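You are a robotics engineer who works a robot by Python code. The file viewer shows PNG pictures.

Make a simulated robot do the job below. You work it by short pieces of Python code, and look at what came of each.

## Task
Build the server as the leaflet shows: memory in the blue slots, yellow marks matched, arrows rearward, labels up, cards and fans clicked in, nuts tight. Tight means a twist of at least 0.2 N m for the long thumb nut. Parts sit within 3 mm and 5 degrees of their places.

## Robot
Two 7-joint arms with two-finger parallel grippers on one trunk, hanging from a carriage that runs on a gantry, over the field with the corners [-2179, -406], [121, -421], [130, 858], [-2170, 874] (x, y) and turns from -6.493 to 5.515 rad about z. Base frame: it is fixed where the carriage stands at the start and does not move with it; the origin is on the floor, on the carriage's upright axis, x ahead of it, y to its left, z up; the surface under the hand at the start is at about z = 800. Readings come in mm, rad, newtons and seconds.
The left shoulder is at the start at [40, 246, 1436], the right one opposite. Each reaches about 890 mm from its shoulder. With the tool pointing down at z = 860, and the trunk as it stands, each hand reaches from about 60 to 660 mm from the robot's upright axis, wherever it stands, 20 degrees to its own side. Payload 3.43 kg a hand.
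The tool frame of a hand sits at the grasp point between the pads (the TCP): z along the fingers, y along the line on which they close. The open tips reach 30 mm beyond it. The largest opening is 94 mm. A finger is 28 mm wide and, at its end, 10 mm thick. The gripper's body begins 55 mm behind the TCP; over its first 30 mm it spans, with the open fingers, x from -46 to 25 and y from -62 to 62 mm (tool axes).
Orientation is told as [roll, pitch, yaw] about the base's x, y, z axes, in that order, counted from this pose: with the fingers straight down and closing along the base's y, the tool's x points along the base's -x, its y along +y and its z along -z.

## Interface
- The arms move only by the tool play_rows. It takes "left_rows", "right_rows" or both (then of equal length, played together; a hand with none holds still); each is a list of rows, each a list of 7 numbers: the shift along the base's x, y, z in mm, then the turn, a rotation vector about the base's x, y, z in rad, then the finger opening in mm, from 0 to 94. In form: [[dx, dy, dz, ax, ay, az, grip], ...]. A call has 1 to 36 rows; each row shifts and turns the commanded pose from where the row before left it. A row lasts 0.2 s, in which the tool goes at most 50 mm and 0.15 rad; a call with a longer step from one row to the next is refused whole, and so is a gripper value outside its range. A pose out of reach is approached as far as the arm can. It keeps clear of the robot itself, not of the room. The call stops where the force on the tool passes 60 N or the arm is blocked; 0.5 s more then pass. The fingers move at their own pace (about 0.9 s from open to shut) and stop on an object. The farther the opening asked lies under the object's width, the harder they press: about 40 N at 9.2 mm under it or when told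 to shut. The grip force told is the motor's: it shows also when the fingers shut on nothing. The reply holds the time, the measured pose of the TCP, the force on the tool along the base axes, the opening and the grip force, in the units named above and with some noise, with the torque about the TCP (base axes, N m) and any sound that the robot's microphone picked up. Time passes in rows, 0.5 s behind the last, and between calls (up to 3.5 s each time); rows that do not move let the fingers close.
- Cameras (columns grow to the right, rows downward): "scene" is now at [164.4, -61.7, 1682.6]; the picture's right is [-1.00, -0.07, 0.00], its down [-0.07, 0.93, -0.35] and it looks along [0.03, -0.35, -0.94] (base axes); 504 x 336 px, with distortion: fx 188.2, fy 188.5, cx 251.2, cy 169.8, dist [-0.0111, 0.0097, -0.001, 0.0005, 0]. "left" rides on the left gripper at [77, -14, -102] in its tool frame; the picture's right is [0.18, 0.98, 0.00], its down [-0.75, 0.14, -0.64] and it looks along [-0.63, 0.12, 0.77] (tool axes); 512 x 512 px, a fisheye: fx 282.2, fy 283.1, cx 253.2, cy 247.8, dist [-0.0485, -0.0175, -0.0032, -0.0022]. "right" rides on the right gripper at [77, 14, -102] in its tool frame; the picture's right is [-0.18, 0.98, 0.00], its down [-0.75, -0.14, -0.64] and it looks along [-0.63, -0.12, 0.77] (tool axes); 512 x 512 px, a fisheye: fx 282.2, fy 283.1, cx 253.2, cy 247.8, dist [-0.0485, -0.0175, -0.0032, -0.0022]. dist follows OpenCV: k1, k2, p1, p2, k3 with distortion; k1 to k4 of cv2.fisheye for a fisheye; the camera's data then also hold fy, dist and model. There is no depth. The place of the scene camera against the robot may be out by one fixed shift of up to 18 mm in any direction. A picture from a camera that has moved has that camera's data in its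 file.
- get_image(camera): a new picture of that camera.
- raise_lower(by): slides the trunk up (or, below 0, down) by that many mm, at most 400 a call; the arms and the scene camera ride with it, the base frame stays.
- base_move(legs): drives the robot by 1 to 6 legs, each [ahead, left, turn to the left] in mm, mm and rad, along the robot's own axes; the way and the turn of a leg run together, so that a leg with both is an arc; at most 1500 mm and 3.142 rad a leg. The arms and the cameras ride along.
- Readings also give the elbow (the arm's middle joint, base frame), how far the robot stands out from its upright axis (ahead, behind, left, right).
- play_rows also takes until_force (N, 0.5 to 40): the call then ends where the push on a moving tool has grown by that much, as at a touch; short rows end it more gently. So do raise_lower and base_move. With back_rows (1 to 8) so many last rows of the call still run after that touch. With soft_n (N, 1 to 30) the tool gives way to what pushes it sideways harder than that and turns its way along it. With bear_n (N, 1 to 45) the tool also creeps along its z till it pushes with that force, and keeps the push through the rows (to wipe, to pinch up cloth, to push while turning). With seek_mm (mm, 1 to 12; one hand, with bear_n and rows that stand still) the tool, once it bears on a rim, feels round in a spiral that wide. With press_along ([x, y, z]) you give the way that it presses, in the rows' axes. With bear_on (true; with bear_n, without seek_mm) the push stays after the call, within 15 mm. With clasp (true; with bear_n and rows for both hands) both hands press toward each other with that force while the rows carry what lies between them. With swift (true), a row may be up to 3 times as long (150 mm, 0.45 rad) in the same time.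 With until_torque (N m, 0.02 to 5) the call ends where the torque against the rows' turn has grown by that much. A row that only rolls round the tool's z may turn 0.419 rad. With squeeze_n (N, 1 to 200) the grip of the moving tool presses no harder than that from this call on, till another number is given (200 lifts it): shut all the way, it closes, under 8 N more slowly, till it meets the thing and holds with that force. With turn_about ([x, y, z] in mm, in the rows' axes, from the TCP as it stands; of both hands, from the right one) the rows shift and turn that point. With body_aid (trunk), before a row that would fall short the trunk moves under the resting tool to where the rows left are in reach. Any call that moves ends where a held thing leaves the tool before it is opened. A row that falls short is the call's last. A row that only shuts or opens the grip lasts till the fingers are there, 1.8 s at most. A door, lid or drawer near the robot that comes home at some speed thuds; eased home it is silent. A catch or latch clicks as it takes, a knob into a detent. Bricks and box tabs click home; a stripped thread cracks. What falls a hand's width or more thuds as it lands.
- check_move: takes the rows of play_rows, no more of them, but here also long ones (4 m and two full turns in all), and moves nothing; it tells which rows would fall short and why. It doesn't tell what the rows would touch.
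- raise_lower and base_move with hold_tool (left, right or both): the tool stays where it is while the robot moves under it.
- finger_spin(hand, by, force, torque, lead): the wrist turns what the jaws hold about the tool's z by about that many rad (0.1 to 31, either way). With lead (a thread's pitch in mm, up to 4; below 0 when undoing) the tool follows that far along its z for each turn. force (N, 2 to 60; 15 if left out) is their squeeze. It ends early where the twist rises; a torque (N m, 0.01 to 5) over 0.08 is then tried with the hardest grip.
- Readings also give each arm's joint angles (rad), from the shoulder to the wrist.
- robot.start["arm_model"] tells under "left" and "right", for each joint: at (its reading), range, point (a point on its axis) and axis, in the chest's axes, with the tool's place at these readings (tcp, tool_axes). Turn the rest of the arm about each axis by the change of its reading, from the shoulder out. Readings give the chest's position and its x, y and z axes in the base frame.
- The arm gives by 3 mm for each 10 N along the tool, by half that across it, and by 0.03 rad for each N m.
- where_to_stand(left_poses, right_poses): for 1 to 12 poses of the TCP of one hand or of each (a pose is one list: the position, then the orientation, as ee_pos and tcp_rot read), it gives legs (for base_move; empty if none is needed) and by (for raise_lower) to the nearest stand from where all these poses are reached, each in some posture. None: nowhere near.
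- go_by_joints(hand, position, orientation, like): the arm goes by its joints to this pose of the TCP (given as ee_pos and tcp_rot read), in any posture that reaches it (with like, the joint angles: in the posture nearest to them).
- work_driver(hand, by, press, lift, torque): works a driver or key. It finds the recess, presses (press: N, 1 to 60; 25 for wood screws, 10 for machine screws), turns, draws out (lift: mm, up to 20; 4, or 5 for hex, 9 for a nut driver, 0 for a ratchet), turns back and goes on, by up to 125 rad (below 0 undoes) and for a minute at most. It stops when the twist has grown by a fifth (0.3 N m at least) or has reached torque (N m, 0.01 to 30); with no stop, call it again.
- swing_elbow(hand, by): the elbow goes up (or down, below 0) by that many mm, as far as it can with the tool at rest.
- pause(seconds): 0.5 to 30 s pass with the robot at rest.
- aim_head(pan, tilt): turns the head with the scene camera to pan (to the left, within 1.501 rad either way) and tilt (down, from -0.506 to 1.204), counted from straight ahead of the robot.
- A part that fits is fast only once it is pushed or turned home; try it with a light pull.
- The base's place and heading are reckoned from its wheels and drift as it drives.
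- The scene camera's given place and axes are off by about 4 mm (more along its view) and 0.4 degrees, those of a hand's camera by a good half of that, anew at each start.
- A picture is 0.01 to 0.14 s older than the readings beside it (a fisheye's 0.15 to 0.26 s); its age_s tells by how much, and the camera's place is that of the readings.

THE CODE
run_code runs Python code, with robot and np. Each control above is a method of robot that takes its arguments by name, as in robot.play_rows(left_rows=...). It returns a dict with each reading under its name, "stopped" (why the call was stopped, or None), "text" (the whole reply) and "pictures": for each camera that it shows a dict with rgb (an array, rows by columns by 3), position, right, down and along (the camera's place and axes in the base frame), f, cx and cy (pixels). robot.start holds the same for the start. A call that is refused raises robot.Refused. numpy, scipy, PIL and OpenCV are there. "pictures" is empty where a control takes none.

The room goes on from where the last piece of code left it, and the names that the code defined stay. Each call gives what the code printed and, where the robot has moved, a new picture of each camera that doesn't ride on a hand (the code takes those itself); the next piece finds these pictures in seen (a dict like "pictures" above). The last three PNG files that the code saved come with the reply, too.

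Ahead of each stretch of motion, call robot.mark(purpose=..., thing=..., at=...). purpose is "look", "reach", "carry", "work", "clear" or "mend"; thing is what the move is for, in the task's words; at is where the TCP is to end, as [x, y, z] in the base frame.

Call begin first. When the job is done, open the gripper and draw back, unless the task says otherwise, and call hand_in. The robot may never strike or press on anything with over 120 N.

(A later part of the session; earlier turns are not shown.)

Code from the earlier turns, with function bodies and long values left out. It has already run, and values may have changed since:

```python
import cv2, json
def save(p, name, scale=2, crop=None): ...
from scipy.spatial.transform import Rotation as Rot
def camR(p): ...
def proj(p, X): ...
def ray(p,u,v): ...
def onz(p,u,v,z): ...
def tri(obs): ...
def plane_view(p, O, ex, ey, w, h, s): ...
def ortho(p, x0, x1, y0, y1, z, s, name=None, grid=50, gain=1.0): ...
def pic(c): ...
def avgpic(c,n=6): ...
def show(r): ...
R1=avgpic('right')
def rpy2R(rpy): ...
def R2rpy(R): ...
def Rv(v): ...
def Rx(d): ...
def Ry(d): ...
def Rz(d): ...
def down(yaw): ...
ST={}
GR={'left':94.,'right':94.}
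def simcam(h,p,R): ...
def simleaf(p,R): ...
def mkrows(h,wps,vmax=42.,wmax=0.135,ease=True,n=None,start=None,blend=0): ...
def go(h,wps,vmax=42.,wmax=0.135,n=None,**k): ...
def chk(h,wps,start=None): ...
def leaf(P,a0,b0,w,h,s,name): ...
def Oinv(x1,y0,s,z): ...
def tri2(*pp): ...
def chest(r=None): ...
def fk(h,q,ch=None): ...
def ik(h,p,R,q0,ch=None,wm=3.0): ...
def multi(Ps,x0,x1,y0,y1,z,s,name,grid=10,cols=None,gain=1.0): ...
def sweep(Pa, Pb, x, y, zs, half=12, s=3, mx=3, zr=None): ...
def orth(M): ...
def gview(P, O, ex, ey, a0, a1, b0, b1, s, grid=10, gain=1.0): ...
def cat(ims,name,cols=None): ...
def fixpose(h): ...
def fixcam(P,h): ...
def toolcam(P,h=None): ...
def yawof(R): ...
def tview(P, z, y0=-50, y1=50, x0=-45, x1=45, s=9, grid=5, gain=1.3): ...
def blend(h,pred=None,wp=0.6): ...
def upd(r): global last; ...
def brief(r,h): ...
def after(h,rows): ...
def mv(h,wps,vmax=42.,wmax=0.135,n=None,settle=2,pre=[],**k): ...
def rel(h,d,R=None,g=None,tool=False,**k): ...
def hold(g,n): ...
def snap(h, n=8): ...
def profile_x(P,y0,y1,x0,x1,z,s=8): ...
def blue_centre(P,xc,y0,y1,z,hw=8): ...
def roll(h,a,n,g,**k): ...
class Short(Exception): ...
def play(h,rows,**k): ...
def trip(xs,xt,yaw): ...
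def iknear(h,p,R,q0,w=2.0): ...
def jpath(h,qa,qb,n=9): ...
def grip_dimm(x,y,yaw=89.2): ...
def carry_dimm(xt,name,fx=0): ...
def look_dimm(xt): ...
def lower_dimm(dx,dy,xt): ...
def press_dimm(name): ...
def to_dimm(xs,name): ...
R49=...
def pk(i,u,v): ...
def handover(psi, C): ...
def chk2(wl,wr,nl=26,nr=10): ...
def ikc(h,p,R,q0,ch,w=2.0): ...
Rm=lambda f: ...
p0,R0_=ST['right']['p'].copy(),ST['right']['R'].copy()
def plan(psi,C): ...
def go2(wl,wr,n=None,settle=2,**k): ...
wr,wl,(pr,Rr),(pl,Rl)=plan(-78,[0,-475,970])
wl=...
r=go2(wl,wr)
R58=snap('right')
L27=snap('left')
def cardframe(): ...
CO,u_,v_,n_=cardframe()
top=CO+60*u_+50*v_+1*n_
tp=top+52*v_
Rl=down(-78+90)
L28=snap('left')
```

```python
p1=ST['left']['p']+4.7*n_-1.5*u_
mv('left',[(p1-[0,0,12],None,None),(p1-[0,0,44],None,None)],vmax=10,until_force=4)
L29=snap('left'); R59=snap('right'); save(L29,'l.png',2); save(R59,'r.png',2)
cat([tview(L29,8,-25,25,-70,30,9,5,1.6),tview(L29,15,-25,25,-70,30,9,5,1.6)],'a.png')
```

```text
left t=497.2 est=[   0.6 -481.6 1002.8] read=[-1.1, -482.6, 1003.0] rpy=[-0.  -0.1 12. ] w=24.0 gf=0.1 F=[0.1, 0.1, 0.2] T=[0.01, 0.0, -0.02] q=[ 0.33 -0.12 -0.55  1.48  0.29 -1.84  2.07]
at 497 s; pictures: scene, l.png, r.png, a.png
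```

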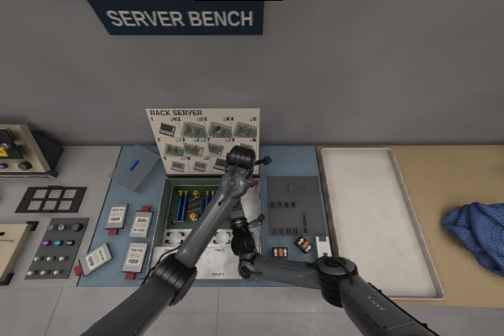

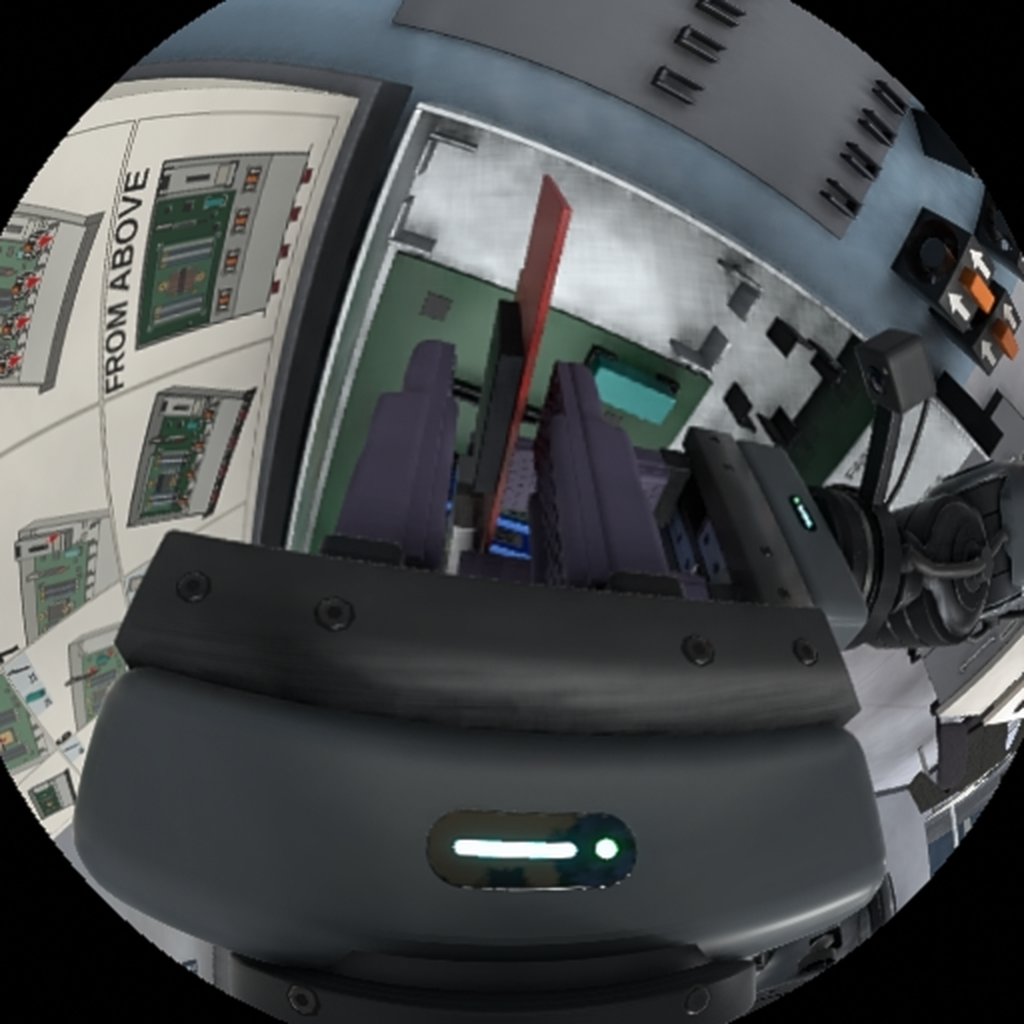

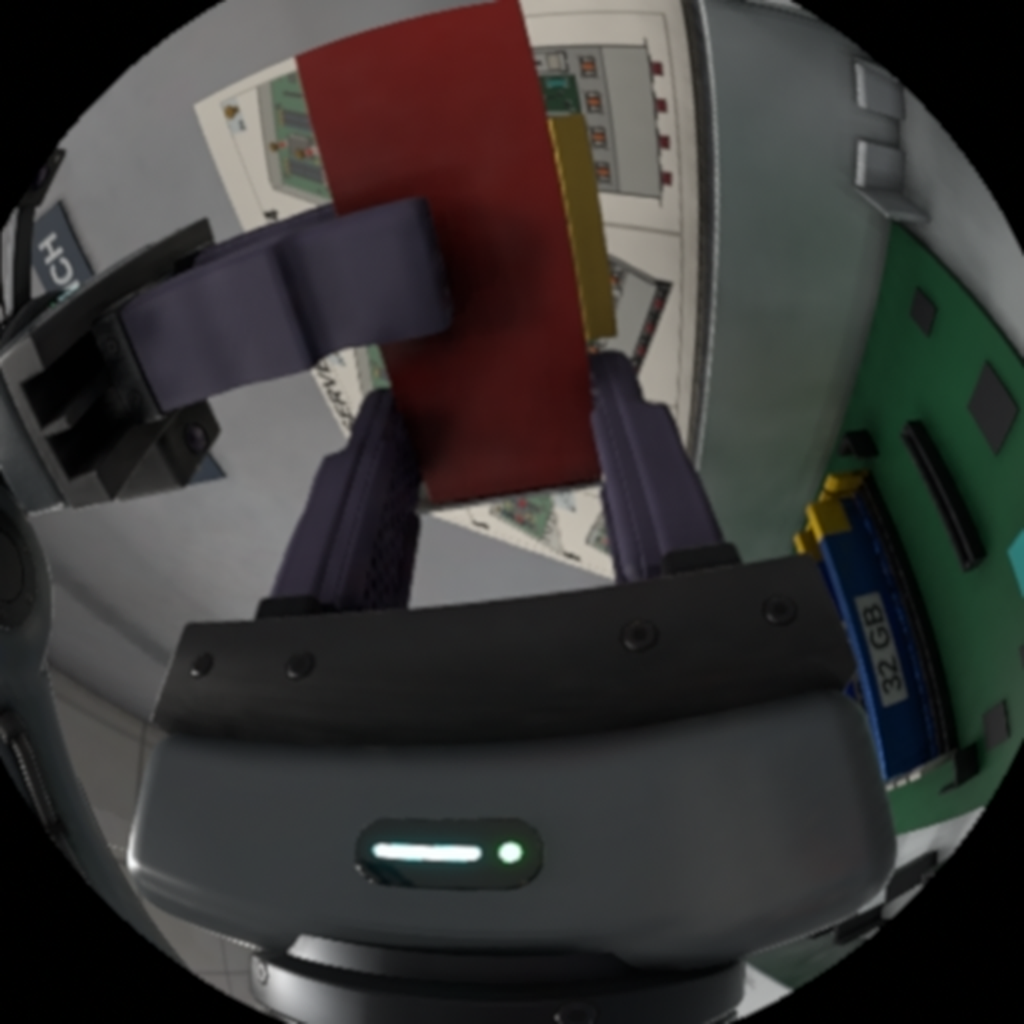

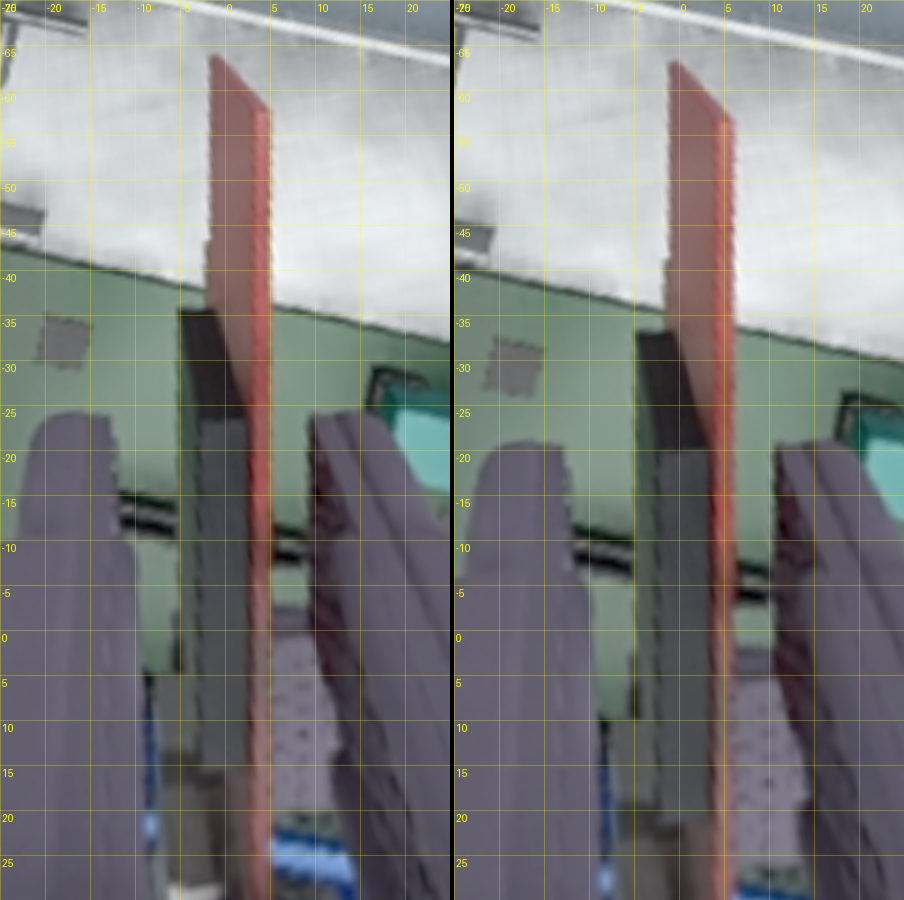

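```python
d=ST['left']['R']@np.array([0,1.2,0])
r=play('left',[[*d,0,0,0,16]]+hold(16,1)+hold(0,4)); print(r['right_wrist_force'],r['right_wrist_torque'])
L30=snap('left'); R60=snap('right')
cat([tview(L30,8,-25,25,-70,30,9,5,1.6),tview(R60,23,-45,45,-115,30,6.2)],'a.png')
```

```text
left t=498.7 est=[   0.3 -481.  1002.7] read=[-0.4, -481.6, 1002.5] rpy=[-0.1 -0.1 12.1] w=6.9 gf=39.7 F=[-2.1, -2.4, 0.7] T=[-0.09, 0.02, 0.03] q=[ 0.32 -0.11 -0.55  1.49  0.29 -1.83  2.07]
[2.0, 1.8, -0.2] [0.06, 0.01, 0.03]
at 499 s; pictures: scene, a.png
```

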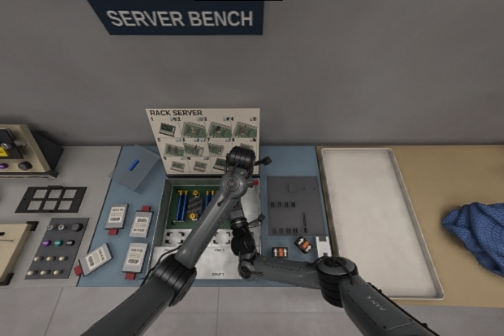

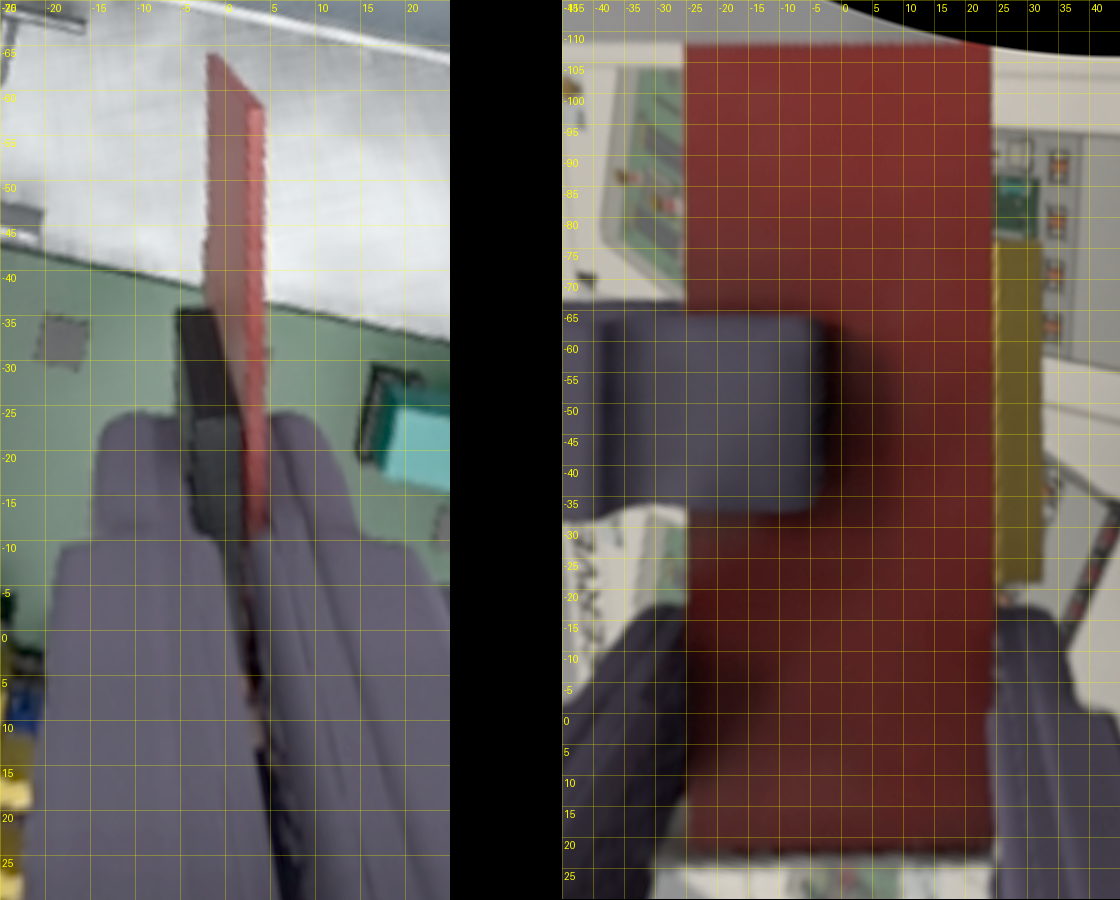

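```python
robot.mark(purpose='clear', thing='the red card', at=list(ST['right']['p']-45*n_))
mv('right',[(ST['right']['p']-45*n_,None,70)],pre=hold(70,3),vmax=25,settle=0)
Rdn=down(88); Rnow=ST['right']['R']
Rm=lambda f: Rv(f*Rot.from_matrix(Rdn@Rnow.T).as_rotvec())@Rnow
wr=[([-60,-370,1000],Rm(0.3),40),([-190,-370,1000],Rm(0.8),30)]
pl0=ST['left']['p'].copy()
wl=[(pl0+[5,0,0],down(5),0),([60,-465,1000],down(-50),0),([84,-451,970],down(-90.5),0),([84,-451,915],None,0)]
robot.mark(purpose='carry', thing='the red card', at=[84,-451,915])
r=go2(wl,wr,n=20)
L31=snap('left'); R61=snap('right'); save(L31,'l.png',2); save(R61,'r.png',2)
cat([ortho(L31,55,120,-500,-380,820,8,None,5,1.7),tview(L31,8,-25,25,-70,30,9,5,1.6),ortho(R61,55,150,-520,-380,820,6,None,5,1.7)],'a.png')
```

```text
right t=500.8 est=[  34.  -398.7  969. ] read=[33.2, -399.7, 968.5] rpy=[-89.9   0.2  12.1] w=70.4 gf=0.1 F=[-0.7, 0.2, 0.3] T=[0.04, -0.06, -0.01] q=[ 0.28  0.11 -1.69  1.23  1.36 -0.18 -1.06]
left t=505.5 est=[  83.4 -450.6  914.6] read=[82.3, -450.6, 913.9] rpy=[  0.    0.1 -90.4] w=6.9 gf=40.4 F=[0.5, -1.0, 0.1] T=[-0.01, 0.01, 0.01] q=[ 0.13 -0.07 -0.22  1.49 -0.48 -1.65  0.7 ]
right t=505.5 est=[-190.5 -369.8 1000. ] read=[-191.3, -371.8, 1000.0] rpy=[-16.2  10.1  74.8] w=30.3 gf=0.1 F=[-0.4, -0.1, -0.3] T=[0.0, 0.0, 0.0] q=[ 0.93  0.95 -1.48  2.11 -0.98 -0.6  -0.47]
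at 506 s; pictures: scene, l.png, r.png, a.png
```

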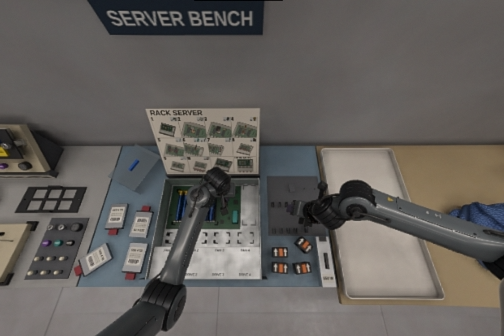

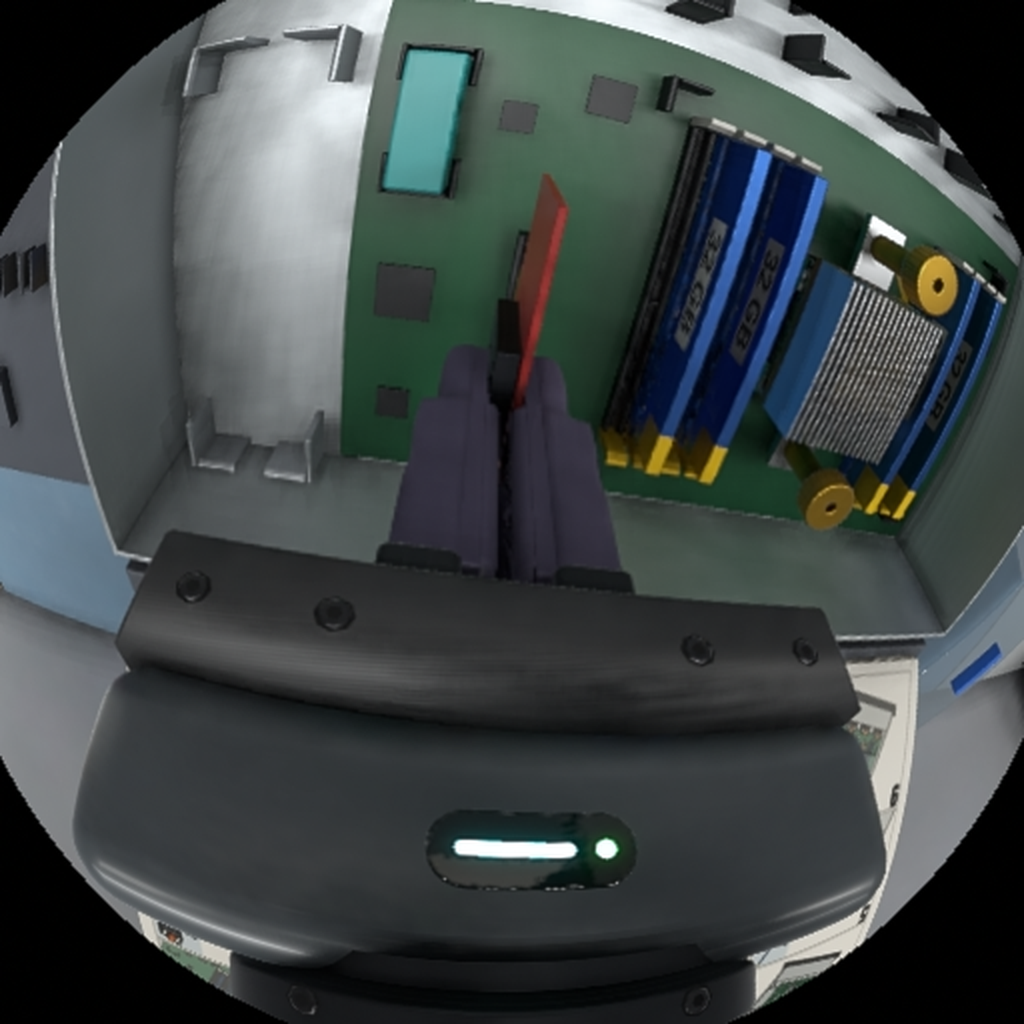

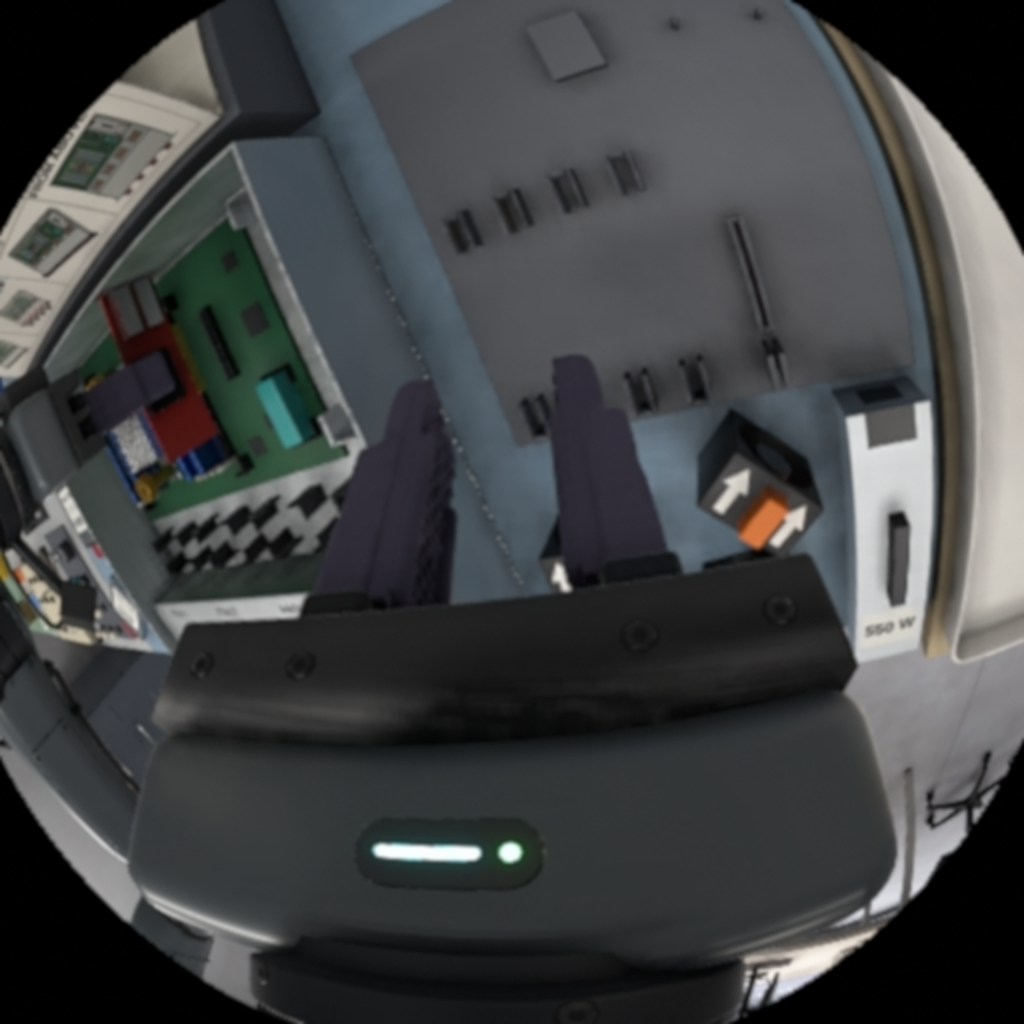

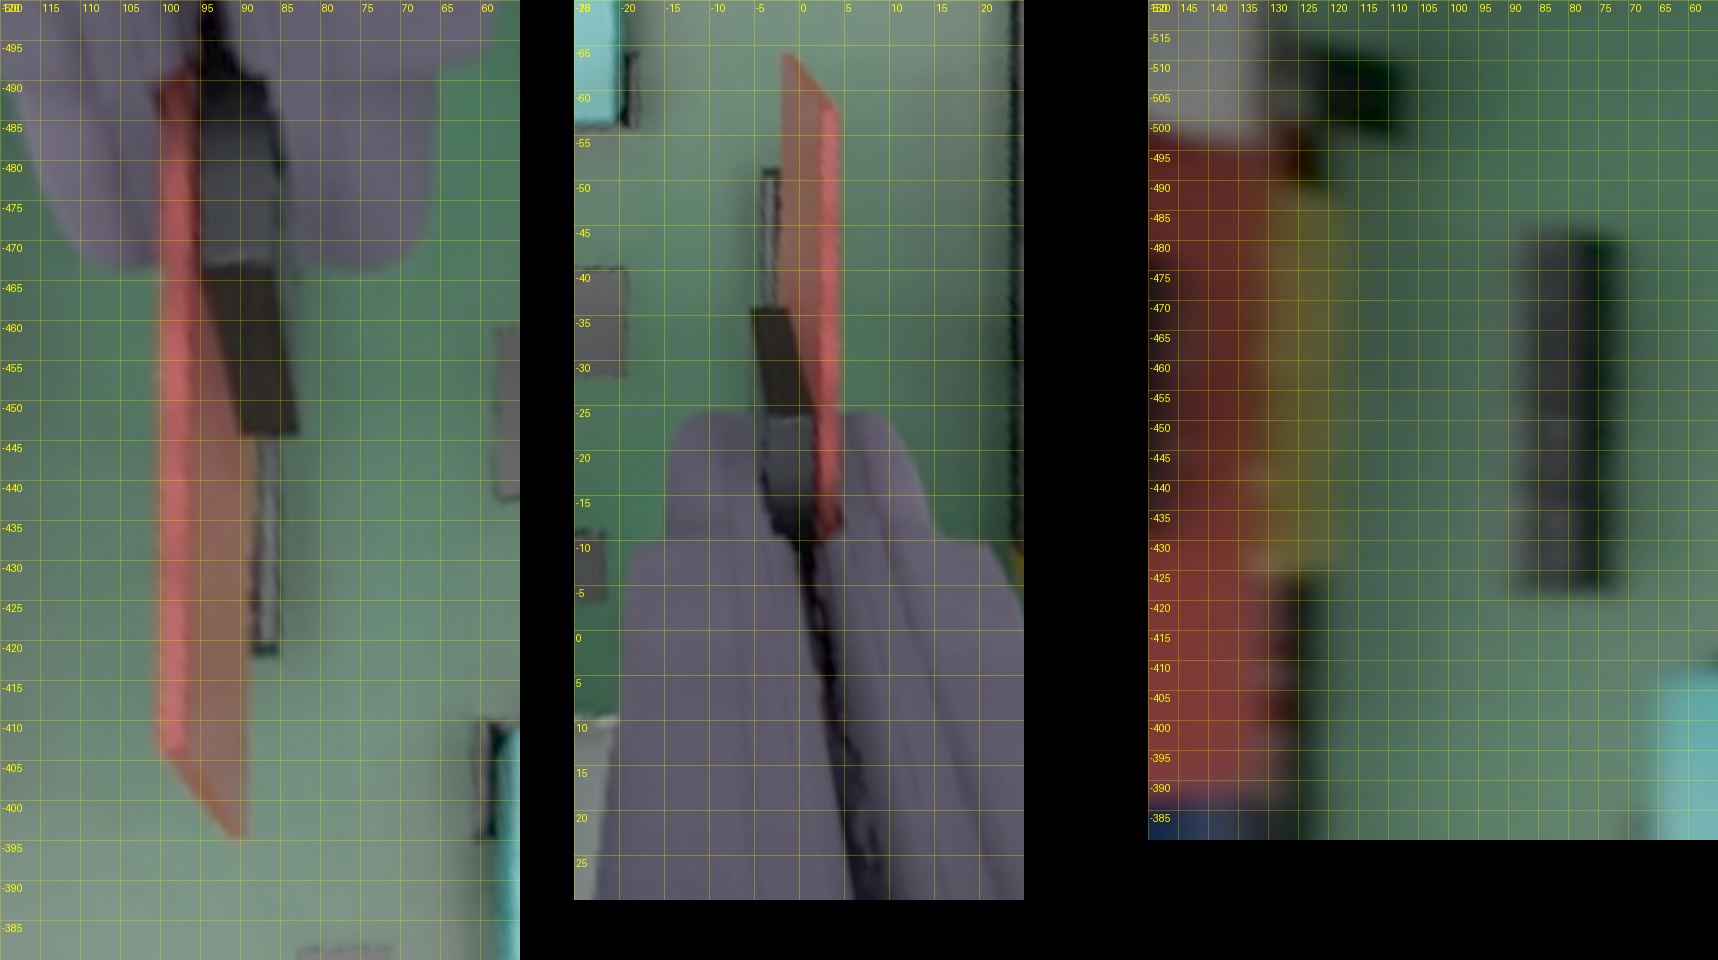

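```python
print(L31['position'],R61['position'])
print([round(blue_centre(L31,154,y,y+10,843,6),1) for y in (-465,-440,-420,-400,-380)])
ortho(L31,20,200,-510,-340,843,4.5,'b.png',10,1.4)
rel('left',[3.2,0.8,-23],R=down(-90.3),vmax=8)
L32=snap('left'); R62=snap('right')
cat([ortho(L32,55,120,-500,-380,820,8,None,5,1.7),tview(L32,8,-25,25,-70,30,9,5,1.6),ortho(R62,55,150,-520,-380,820,6,None,5,1.7)],'a.png')
```

```text
[  72.762 -375.486 1017.451] [-249.095 -417.023 1105.061]
[np.float64(153.5), np.float64(153.8), np.float64(154.1), np.float64(153.9), np.float64(153.6)]
left t=506.8 est=[  86.1 -449.7  891.2] read=[86.3, -449.8, 891.0] rpy=[  0.   -0.1 -90.4] w=6.9 gf=39.8 F=[-0.1, 0.1, 0.0] T=[0.01, -0.02, -0.01] q=[ 0.14 -0.04 -0.25  1.44 -0.46 -1.58  0.72]
at 507 s; pictures: scene, b.png, a.png
```

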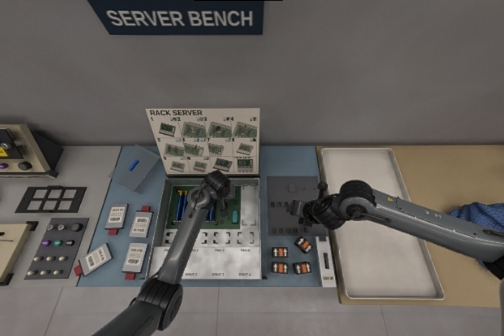

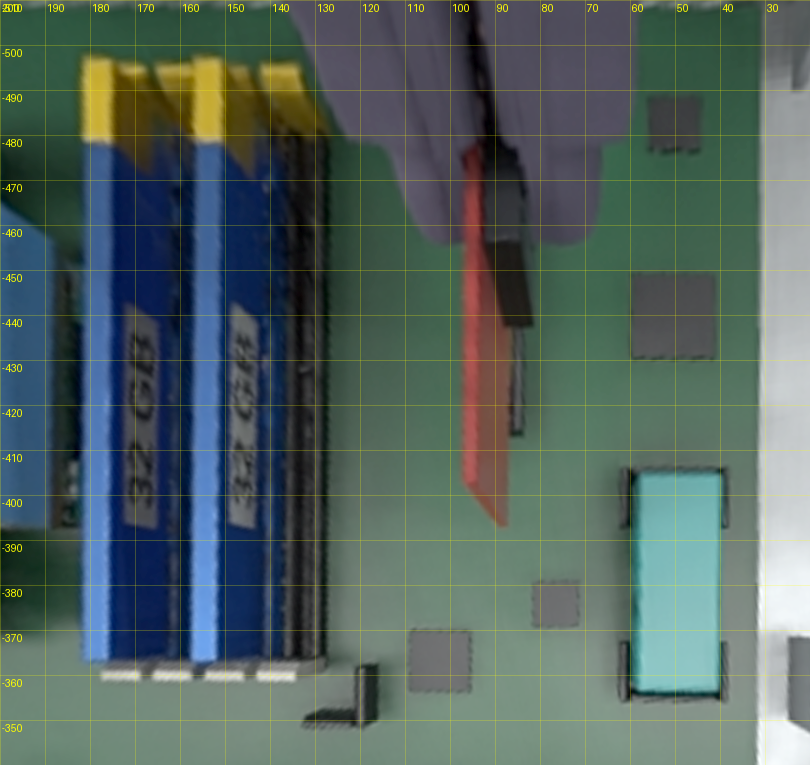

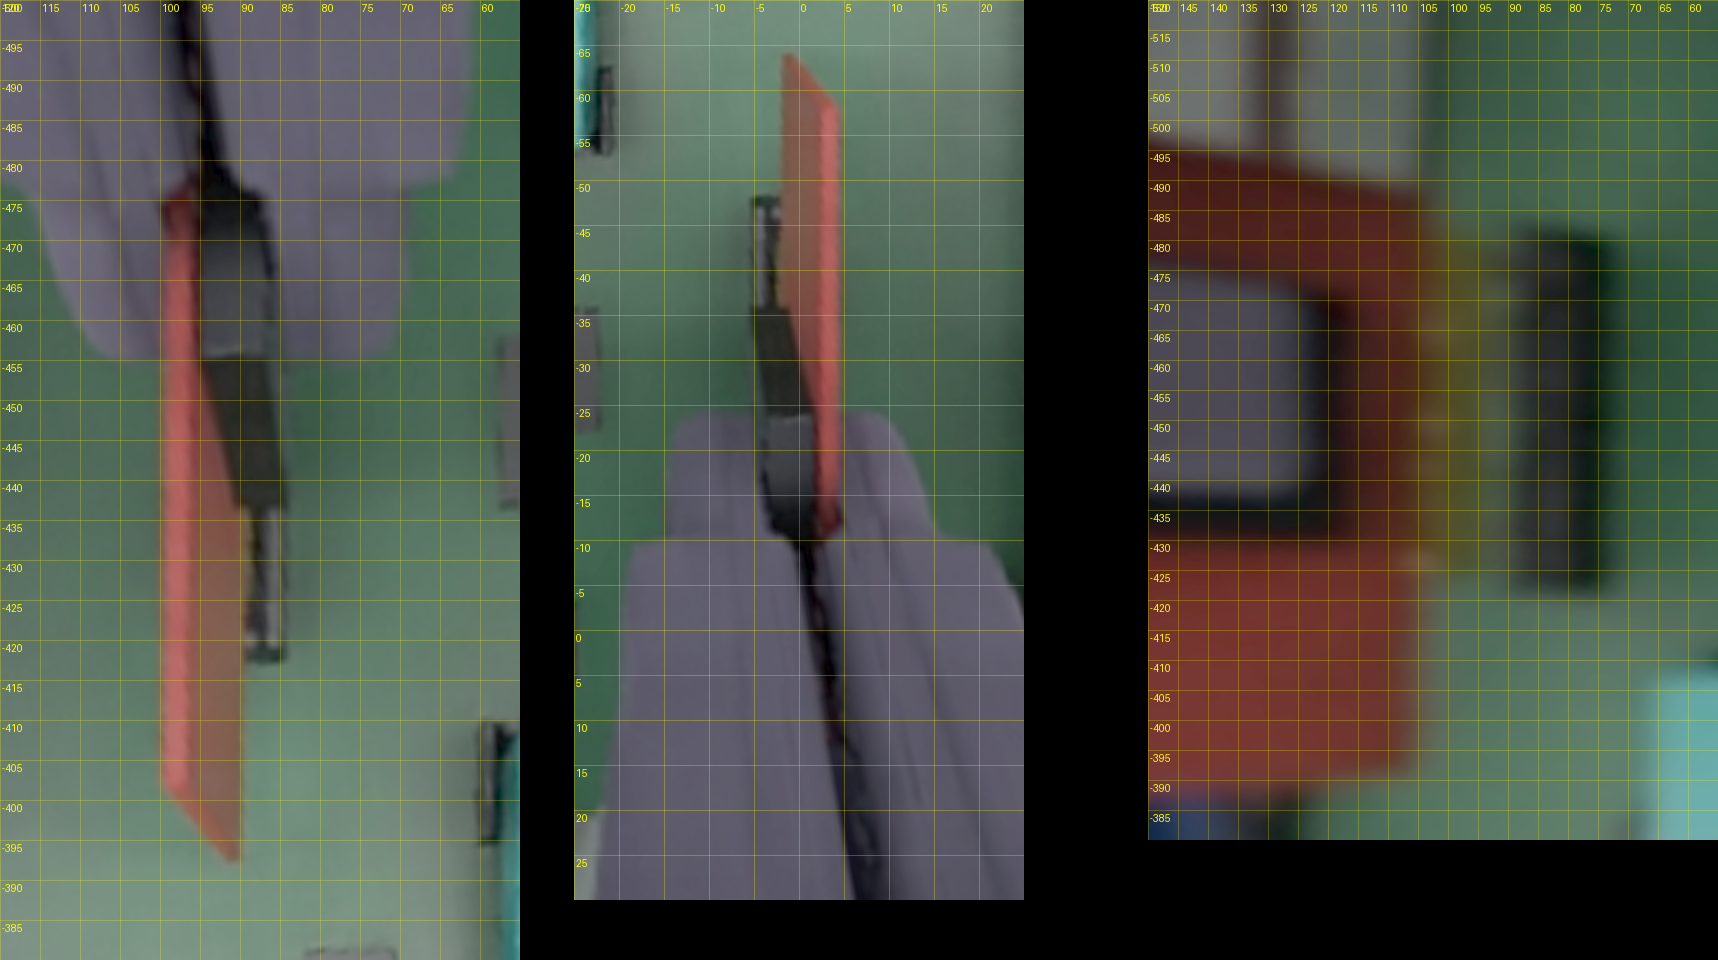

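```python
robot.mark(purpose="work", thing="red card into its slot", at=[86.1,-449.7,879])
r=play('left',[[0,0,-1.5,0,0,0,0]]*9,until_force=7)
L33=snap('left')
save(L33,'a.png',2)
multi([L32,L33],50,130,-530,-400,821,6,'b.png',grid=10,gain=1.4)
```

```text
left t=508.9 est=[  85.9 -449.2  878. ] read=[86.1, -448.7, 878.2] rpy=[  0.   -0.1 -90.4] w=6.9 gf=40.0 F=[-1.3, 0.2, 1.9] T=[0.01, 0.02, 0.01] q=[ 0.14 -0.02 -0.27  1.4  -0.45 -1.54  0.72]
at 509 s; pictures: scene, a.png, b.png
```

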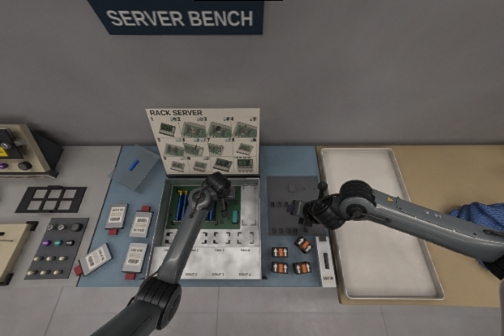

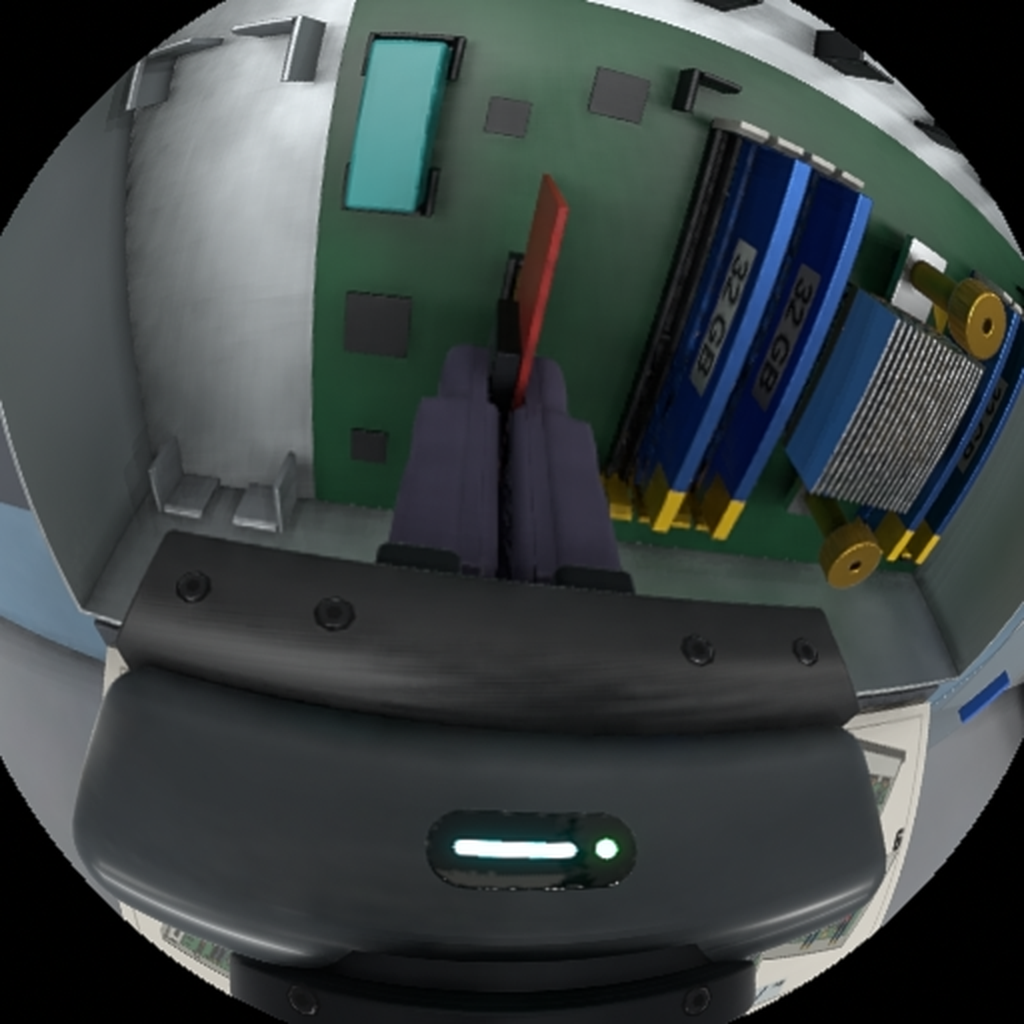

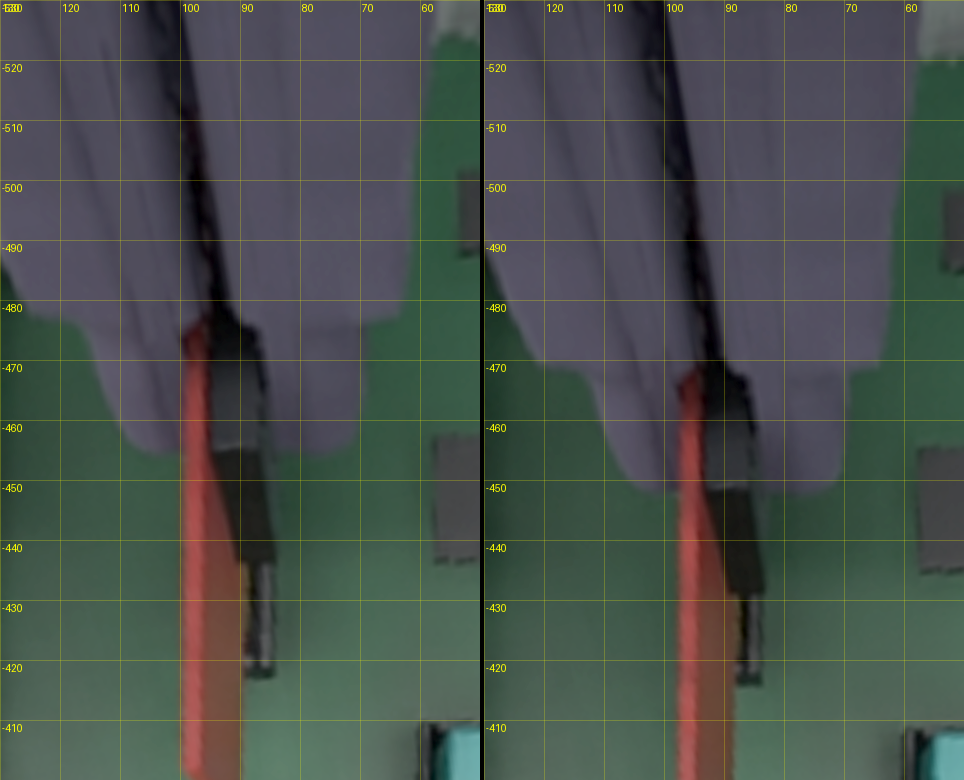

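```python
r=play('left',[[0,0,-1.2,0,0,0,0]]*12,until_force=28)
L34=snap('left')
save(L34,'a.png',2)
```

```text
left t=511.3 est=[  85.6 -448.9  877.2] read=[85.7, -449.7, 877.1] rpy=[ -0.   -0.5 -90.5] w=6.9 gf=40.1 F=[0.2, 0.2, -0.2] T=[-0.09, -0.14, -0.01] q=[ 0.14 -0.02 -0.27  1.4  -0.45 -1.53  0.72]
   >> heard: snap | stopped in row 10 (left hand): the force on the tool changed by as much as was asked; the commanded pose now lies on the row's line, as far along as the tool got
at 511 s; pictures: scene, a.png
```

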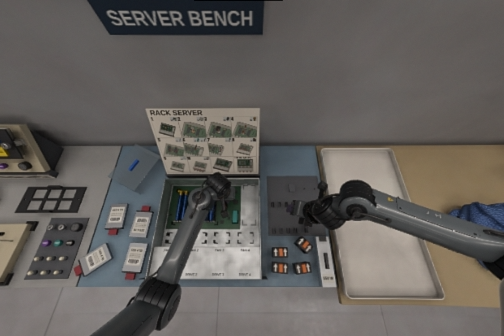

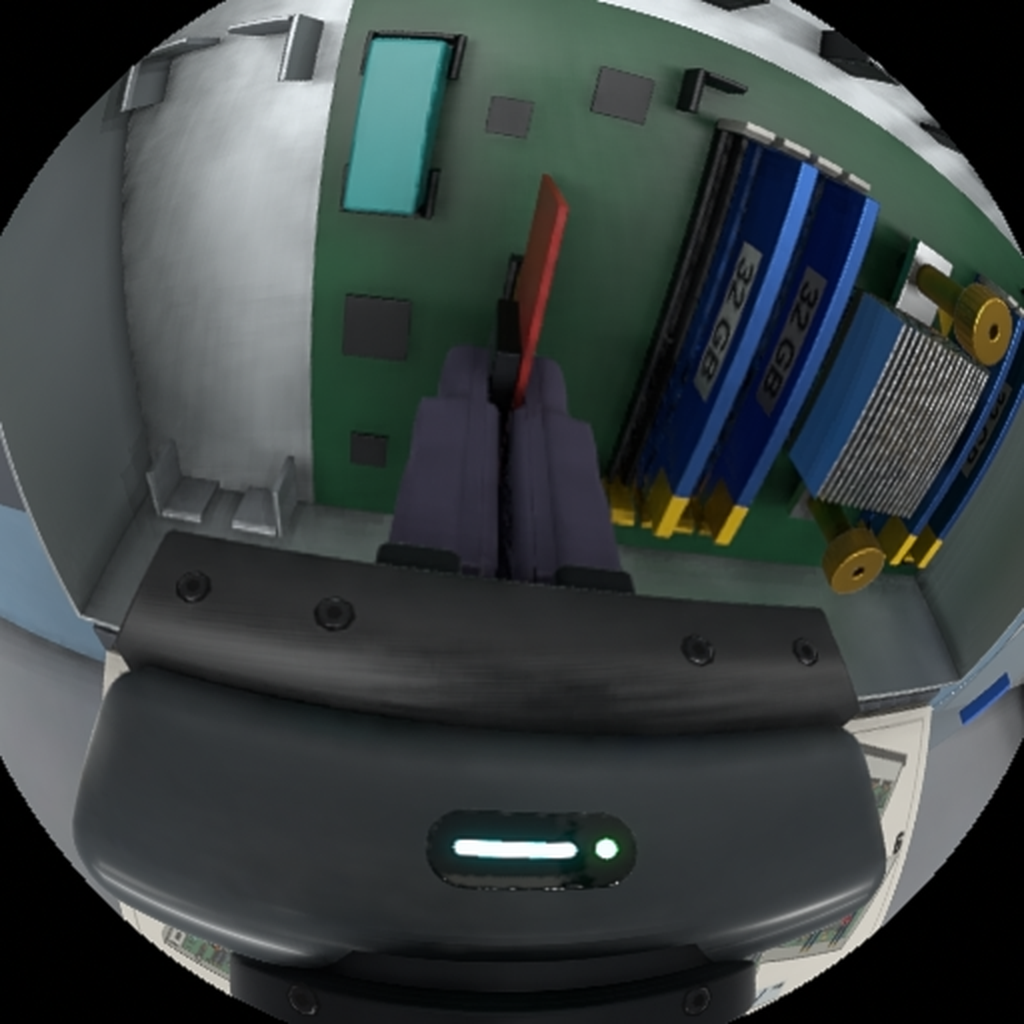

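```python
robot.mark(purpose="work", thing="light pull on the red card", at=[85.6,-449,879])
r=play('left',[[0,0,1.0,0,0,0,0]]*2+hold(0,2))
R63=snap('right')
save(R63,'a.png',2)
multi([R1,R49,R61,R63],-400,-260,-320,-90,840,2.4,'b.png',grid=20,gain=1.3)
```

```text
left t=512.2 est=[  85.6 -448.9  878.4] read=[85.7, -449.7, 877.1] rpy=[ -0.1  -0.5 -90.5] w=6.9 gf=39.7 F=[-0.7, 1.7, -0.4] T=[-0.38, 0.04, -0.08] q=[ 0.14 -0.02 -0.26  1.4  -0.45 -1.53  0.72]
at 512 s; pictures: scene, a.png, b.png
```

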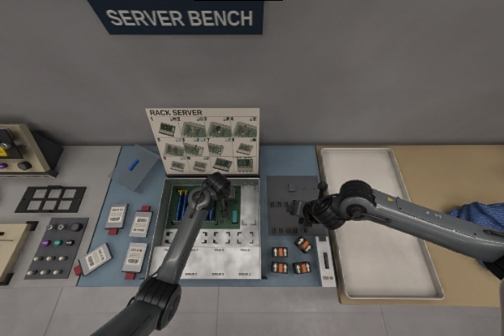

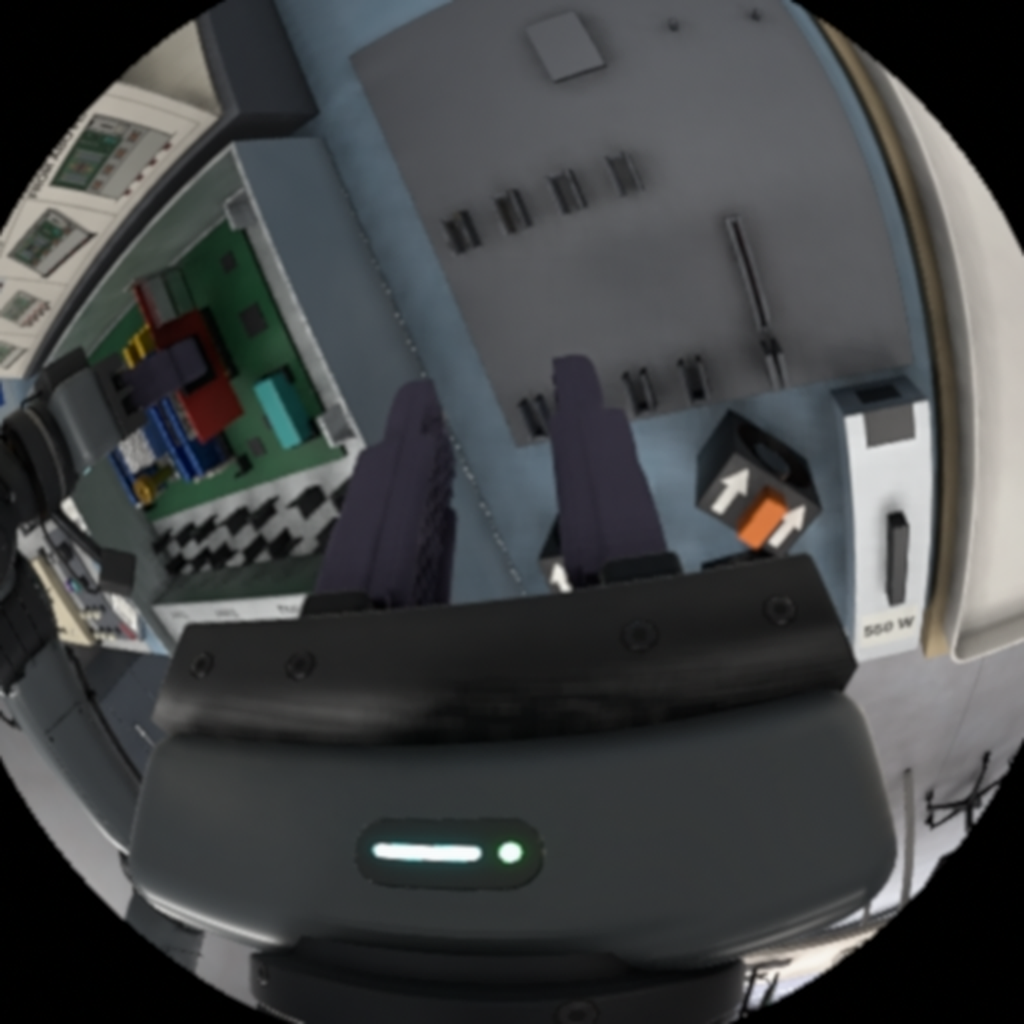

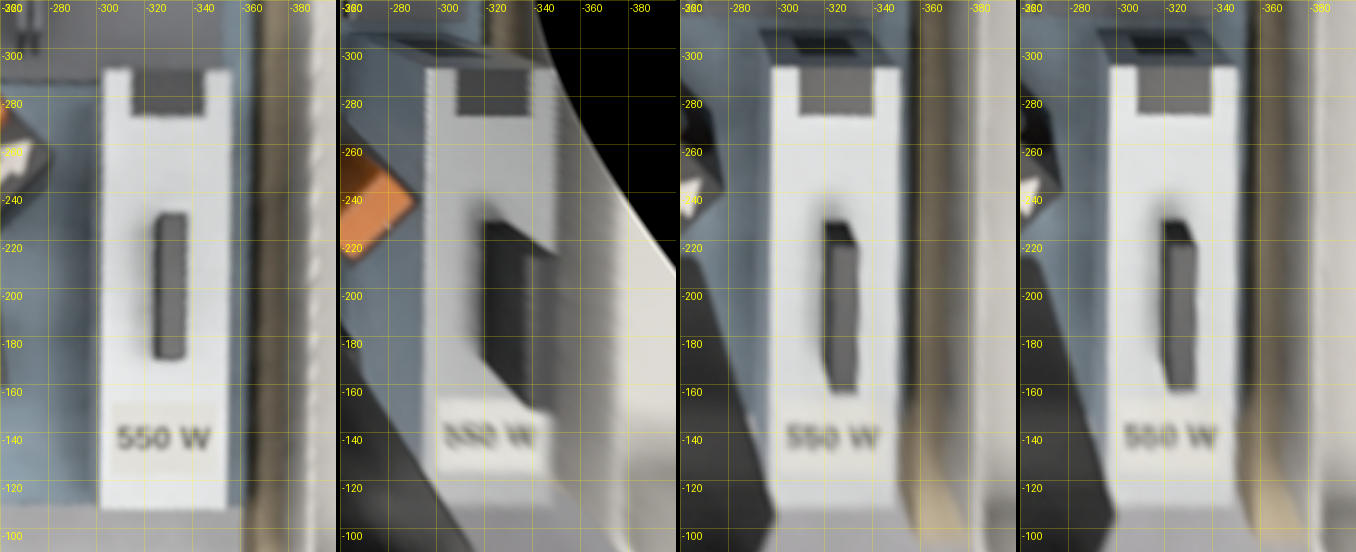

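```python
L35=snap('left')
def shift(Pa,Pb,box):
    a=cv2.cvtColor(Pa['rgb'].astype(np.uint8),cv2.COLOR_RGB2GRAY).astype(np.float32)[box[1]:box[3],box[0]:box[2]]
    b=cv2.cvtColor(Pb['rgb'].astype(np.uint8),cv2.COLOR_RGB2GRAY).astype(np.float32)[box[1]:box[3],box[0]:box[2]]
    W=np.eye(2,3,dtype=np.float32)
    try:
        cc,W=cv2.findTransformECC(a,b,W,cv2.MOTION_TRANSLATION,(3,100,1e-5),None,1)
    except Exception as e: return None
    return np.round(W[:,2],2)
for n,box in dict(teal=(160,10,240,115),dimm=(330,70,430,200),psu=(65,210,160,270),card=(245,80,295,170),chip=(165,135,215,190)).items():
    print(n,shift(L33,L34,box),shift(L34,L35,box))
r=robot.pause(seconds=0.5); upd(r); brief(r,'left')
```

```text
teal [-0.53 -0.53] [0.09 0.08]
dimm [3.02 1.23] [0.03 0.02]
psu [-0.5  1.9] [0.12 0.01]
card [-0.01  0.46] [-0.05  0.02]
chip [-0.45  1.2 ] [-0.01  0.02]
left t=512.7 est=[  85.6 -448.9  878.4] read=[85.7, -449.7, 877.1] rpy=[ -0.1  -0.5 -90.5] w=6.9 gf=39.5 F=[-2.6, 1.4, -0.4] T=[-0.04, 0.13, 0.03] q=[ 0.14 -0.02 -0.27  1.4  -0.45 -1.53  0.72]
at 513 s; pictures: scene
```

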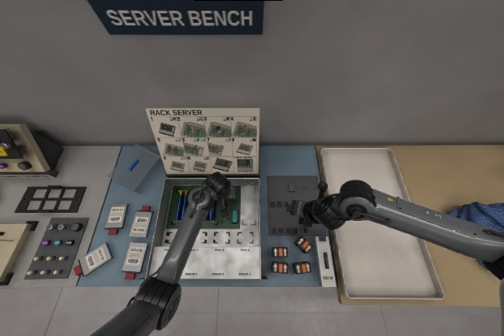

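```python
r=play('left',[[0,0,1.0,0,0,0,0]]*2+hold(0,3))
L36=snap('left')
for n,box in dict(teal=(160,10,240,115),dimm=(330,70,430,200),psu=(65,210,160,270),card=(245,80,295,170),chip=(165,135,215,190)).items():
    print(n,shift(L34,L36,box))
```

```text
left t=513.8 est=[  85.6 -449.2  880.9] read=[85.1, -449.5, 881.1] rpy=[ -0.2  -0.3 -90.4] w=6.9 gf=40.0 F=[-1.0, -0.2, -0.5] T=[-0.01, 0.06, 0.01] q=[ 0.14 -0.03 -0.25  1.41 -0.46 -1.55  0.71]
   >> heard: pop
teal [1.3  0.26]
dimm [-3.97 -2.37]
psu [ 1.12 -3.55]
card [ 0.   -0.95]
chip [ 1.27 -2.63]
at 514 s; pictures: scene
```

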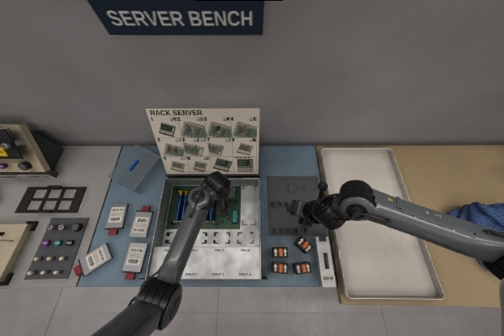

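```python
robot.mark(purpose="mend", thing="red card, pressed home again", at=[85.9,-449.3,877])
r=play('left',[[0.1,0,3,0,0,0,0],[0.1,0,4,0,0,0,0],[0.1,0,2,0,0,0,0]])
r=play('left',[[0,0,-2.5,0,0,0,0]]*4+[[0,0,-1.2,0,0,0,0]]*14,until_force=28)
L37=snap('left')
for n,box in dict(teal=(160,10,240,115),dimm=(330,70,430,200),psu=(65,210,160,270),card=(245,80,295,170),chip=(165,135,215,190)).items():
    print(n,shift(L34,L37,box))
save(L37,'a.png',2)
```

```text
left t=514.7 est=[  86.4 -449.8  890.4] read=[87.0, -450.7, 891.3] rpy=[ -0.1  -0.1 -90.4] w=6.9 gf=40.2 F=[0.1, -0.3, -0.5] T=[0.02, 0.0, 0.0] q=[ 0.14 -0.04 -0.24  1.44 -0.46 -1.58  0.7 ]
left t=518.5 est=[  86.1 -448.8  877.3] read=[85.9, -448.9, 877.2] rpy=[ -0.1  -0.1 -90.4] w=6.9 gf=39.6 F=[0.1, 1.0, -0.1] T=[-0.11, -0.02, -0.04] q=[ 0.14 -0.03 -0.26  1.4  -0.44 -1.54  0.71]
   >> heard: snap | stopped in row 17 (left hand): the force on the tool changed by as much as was asked; the commanded pose now lies on the row's line, as far along as the tool got
teal [0.23 0.43]
dimm [-0.21  0.13]
psu [-0.09  0.54]
card [-0.12  0.13]
chip [-0.29  0.32]
at 519 s; pictures: scene, a.png
```

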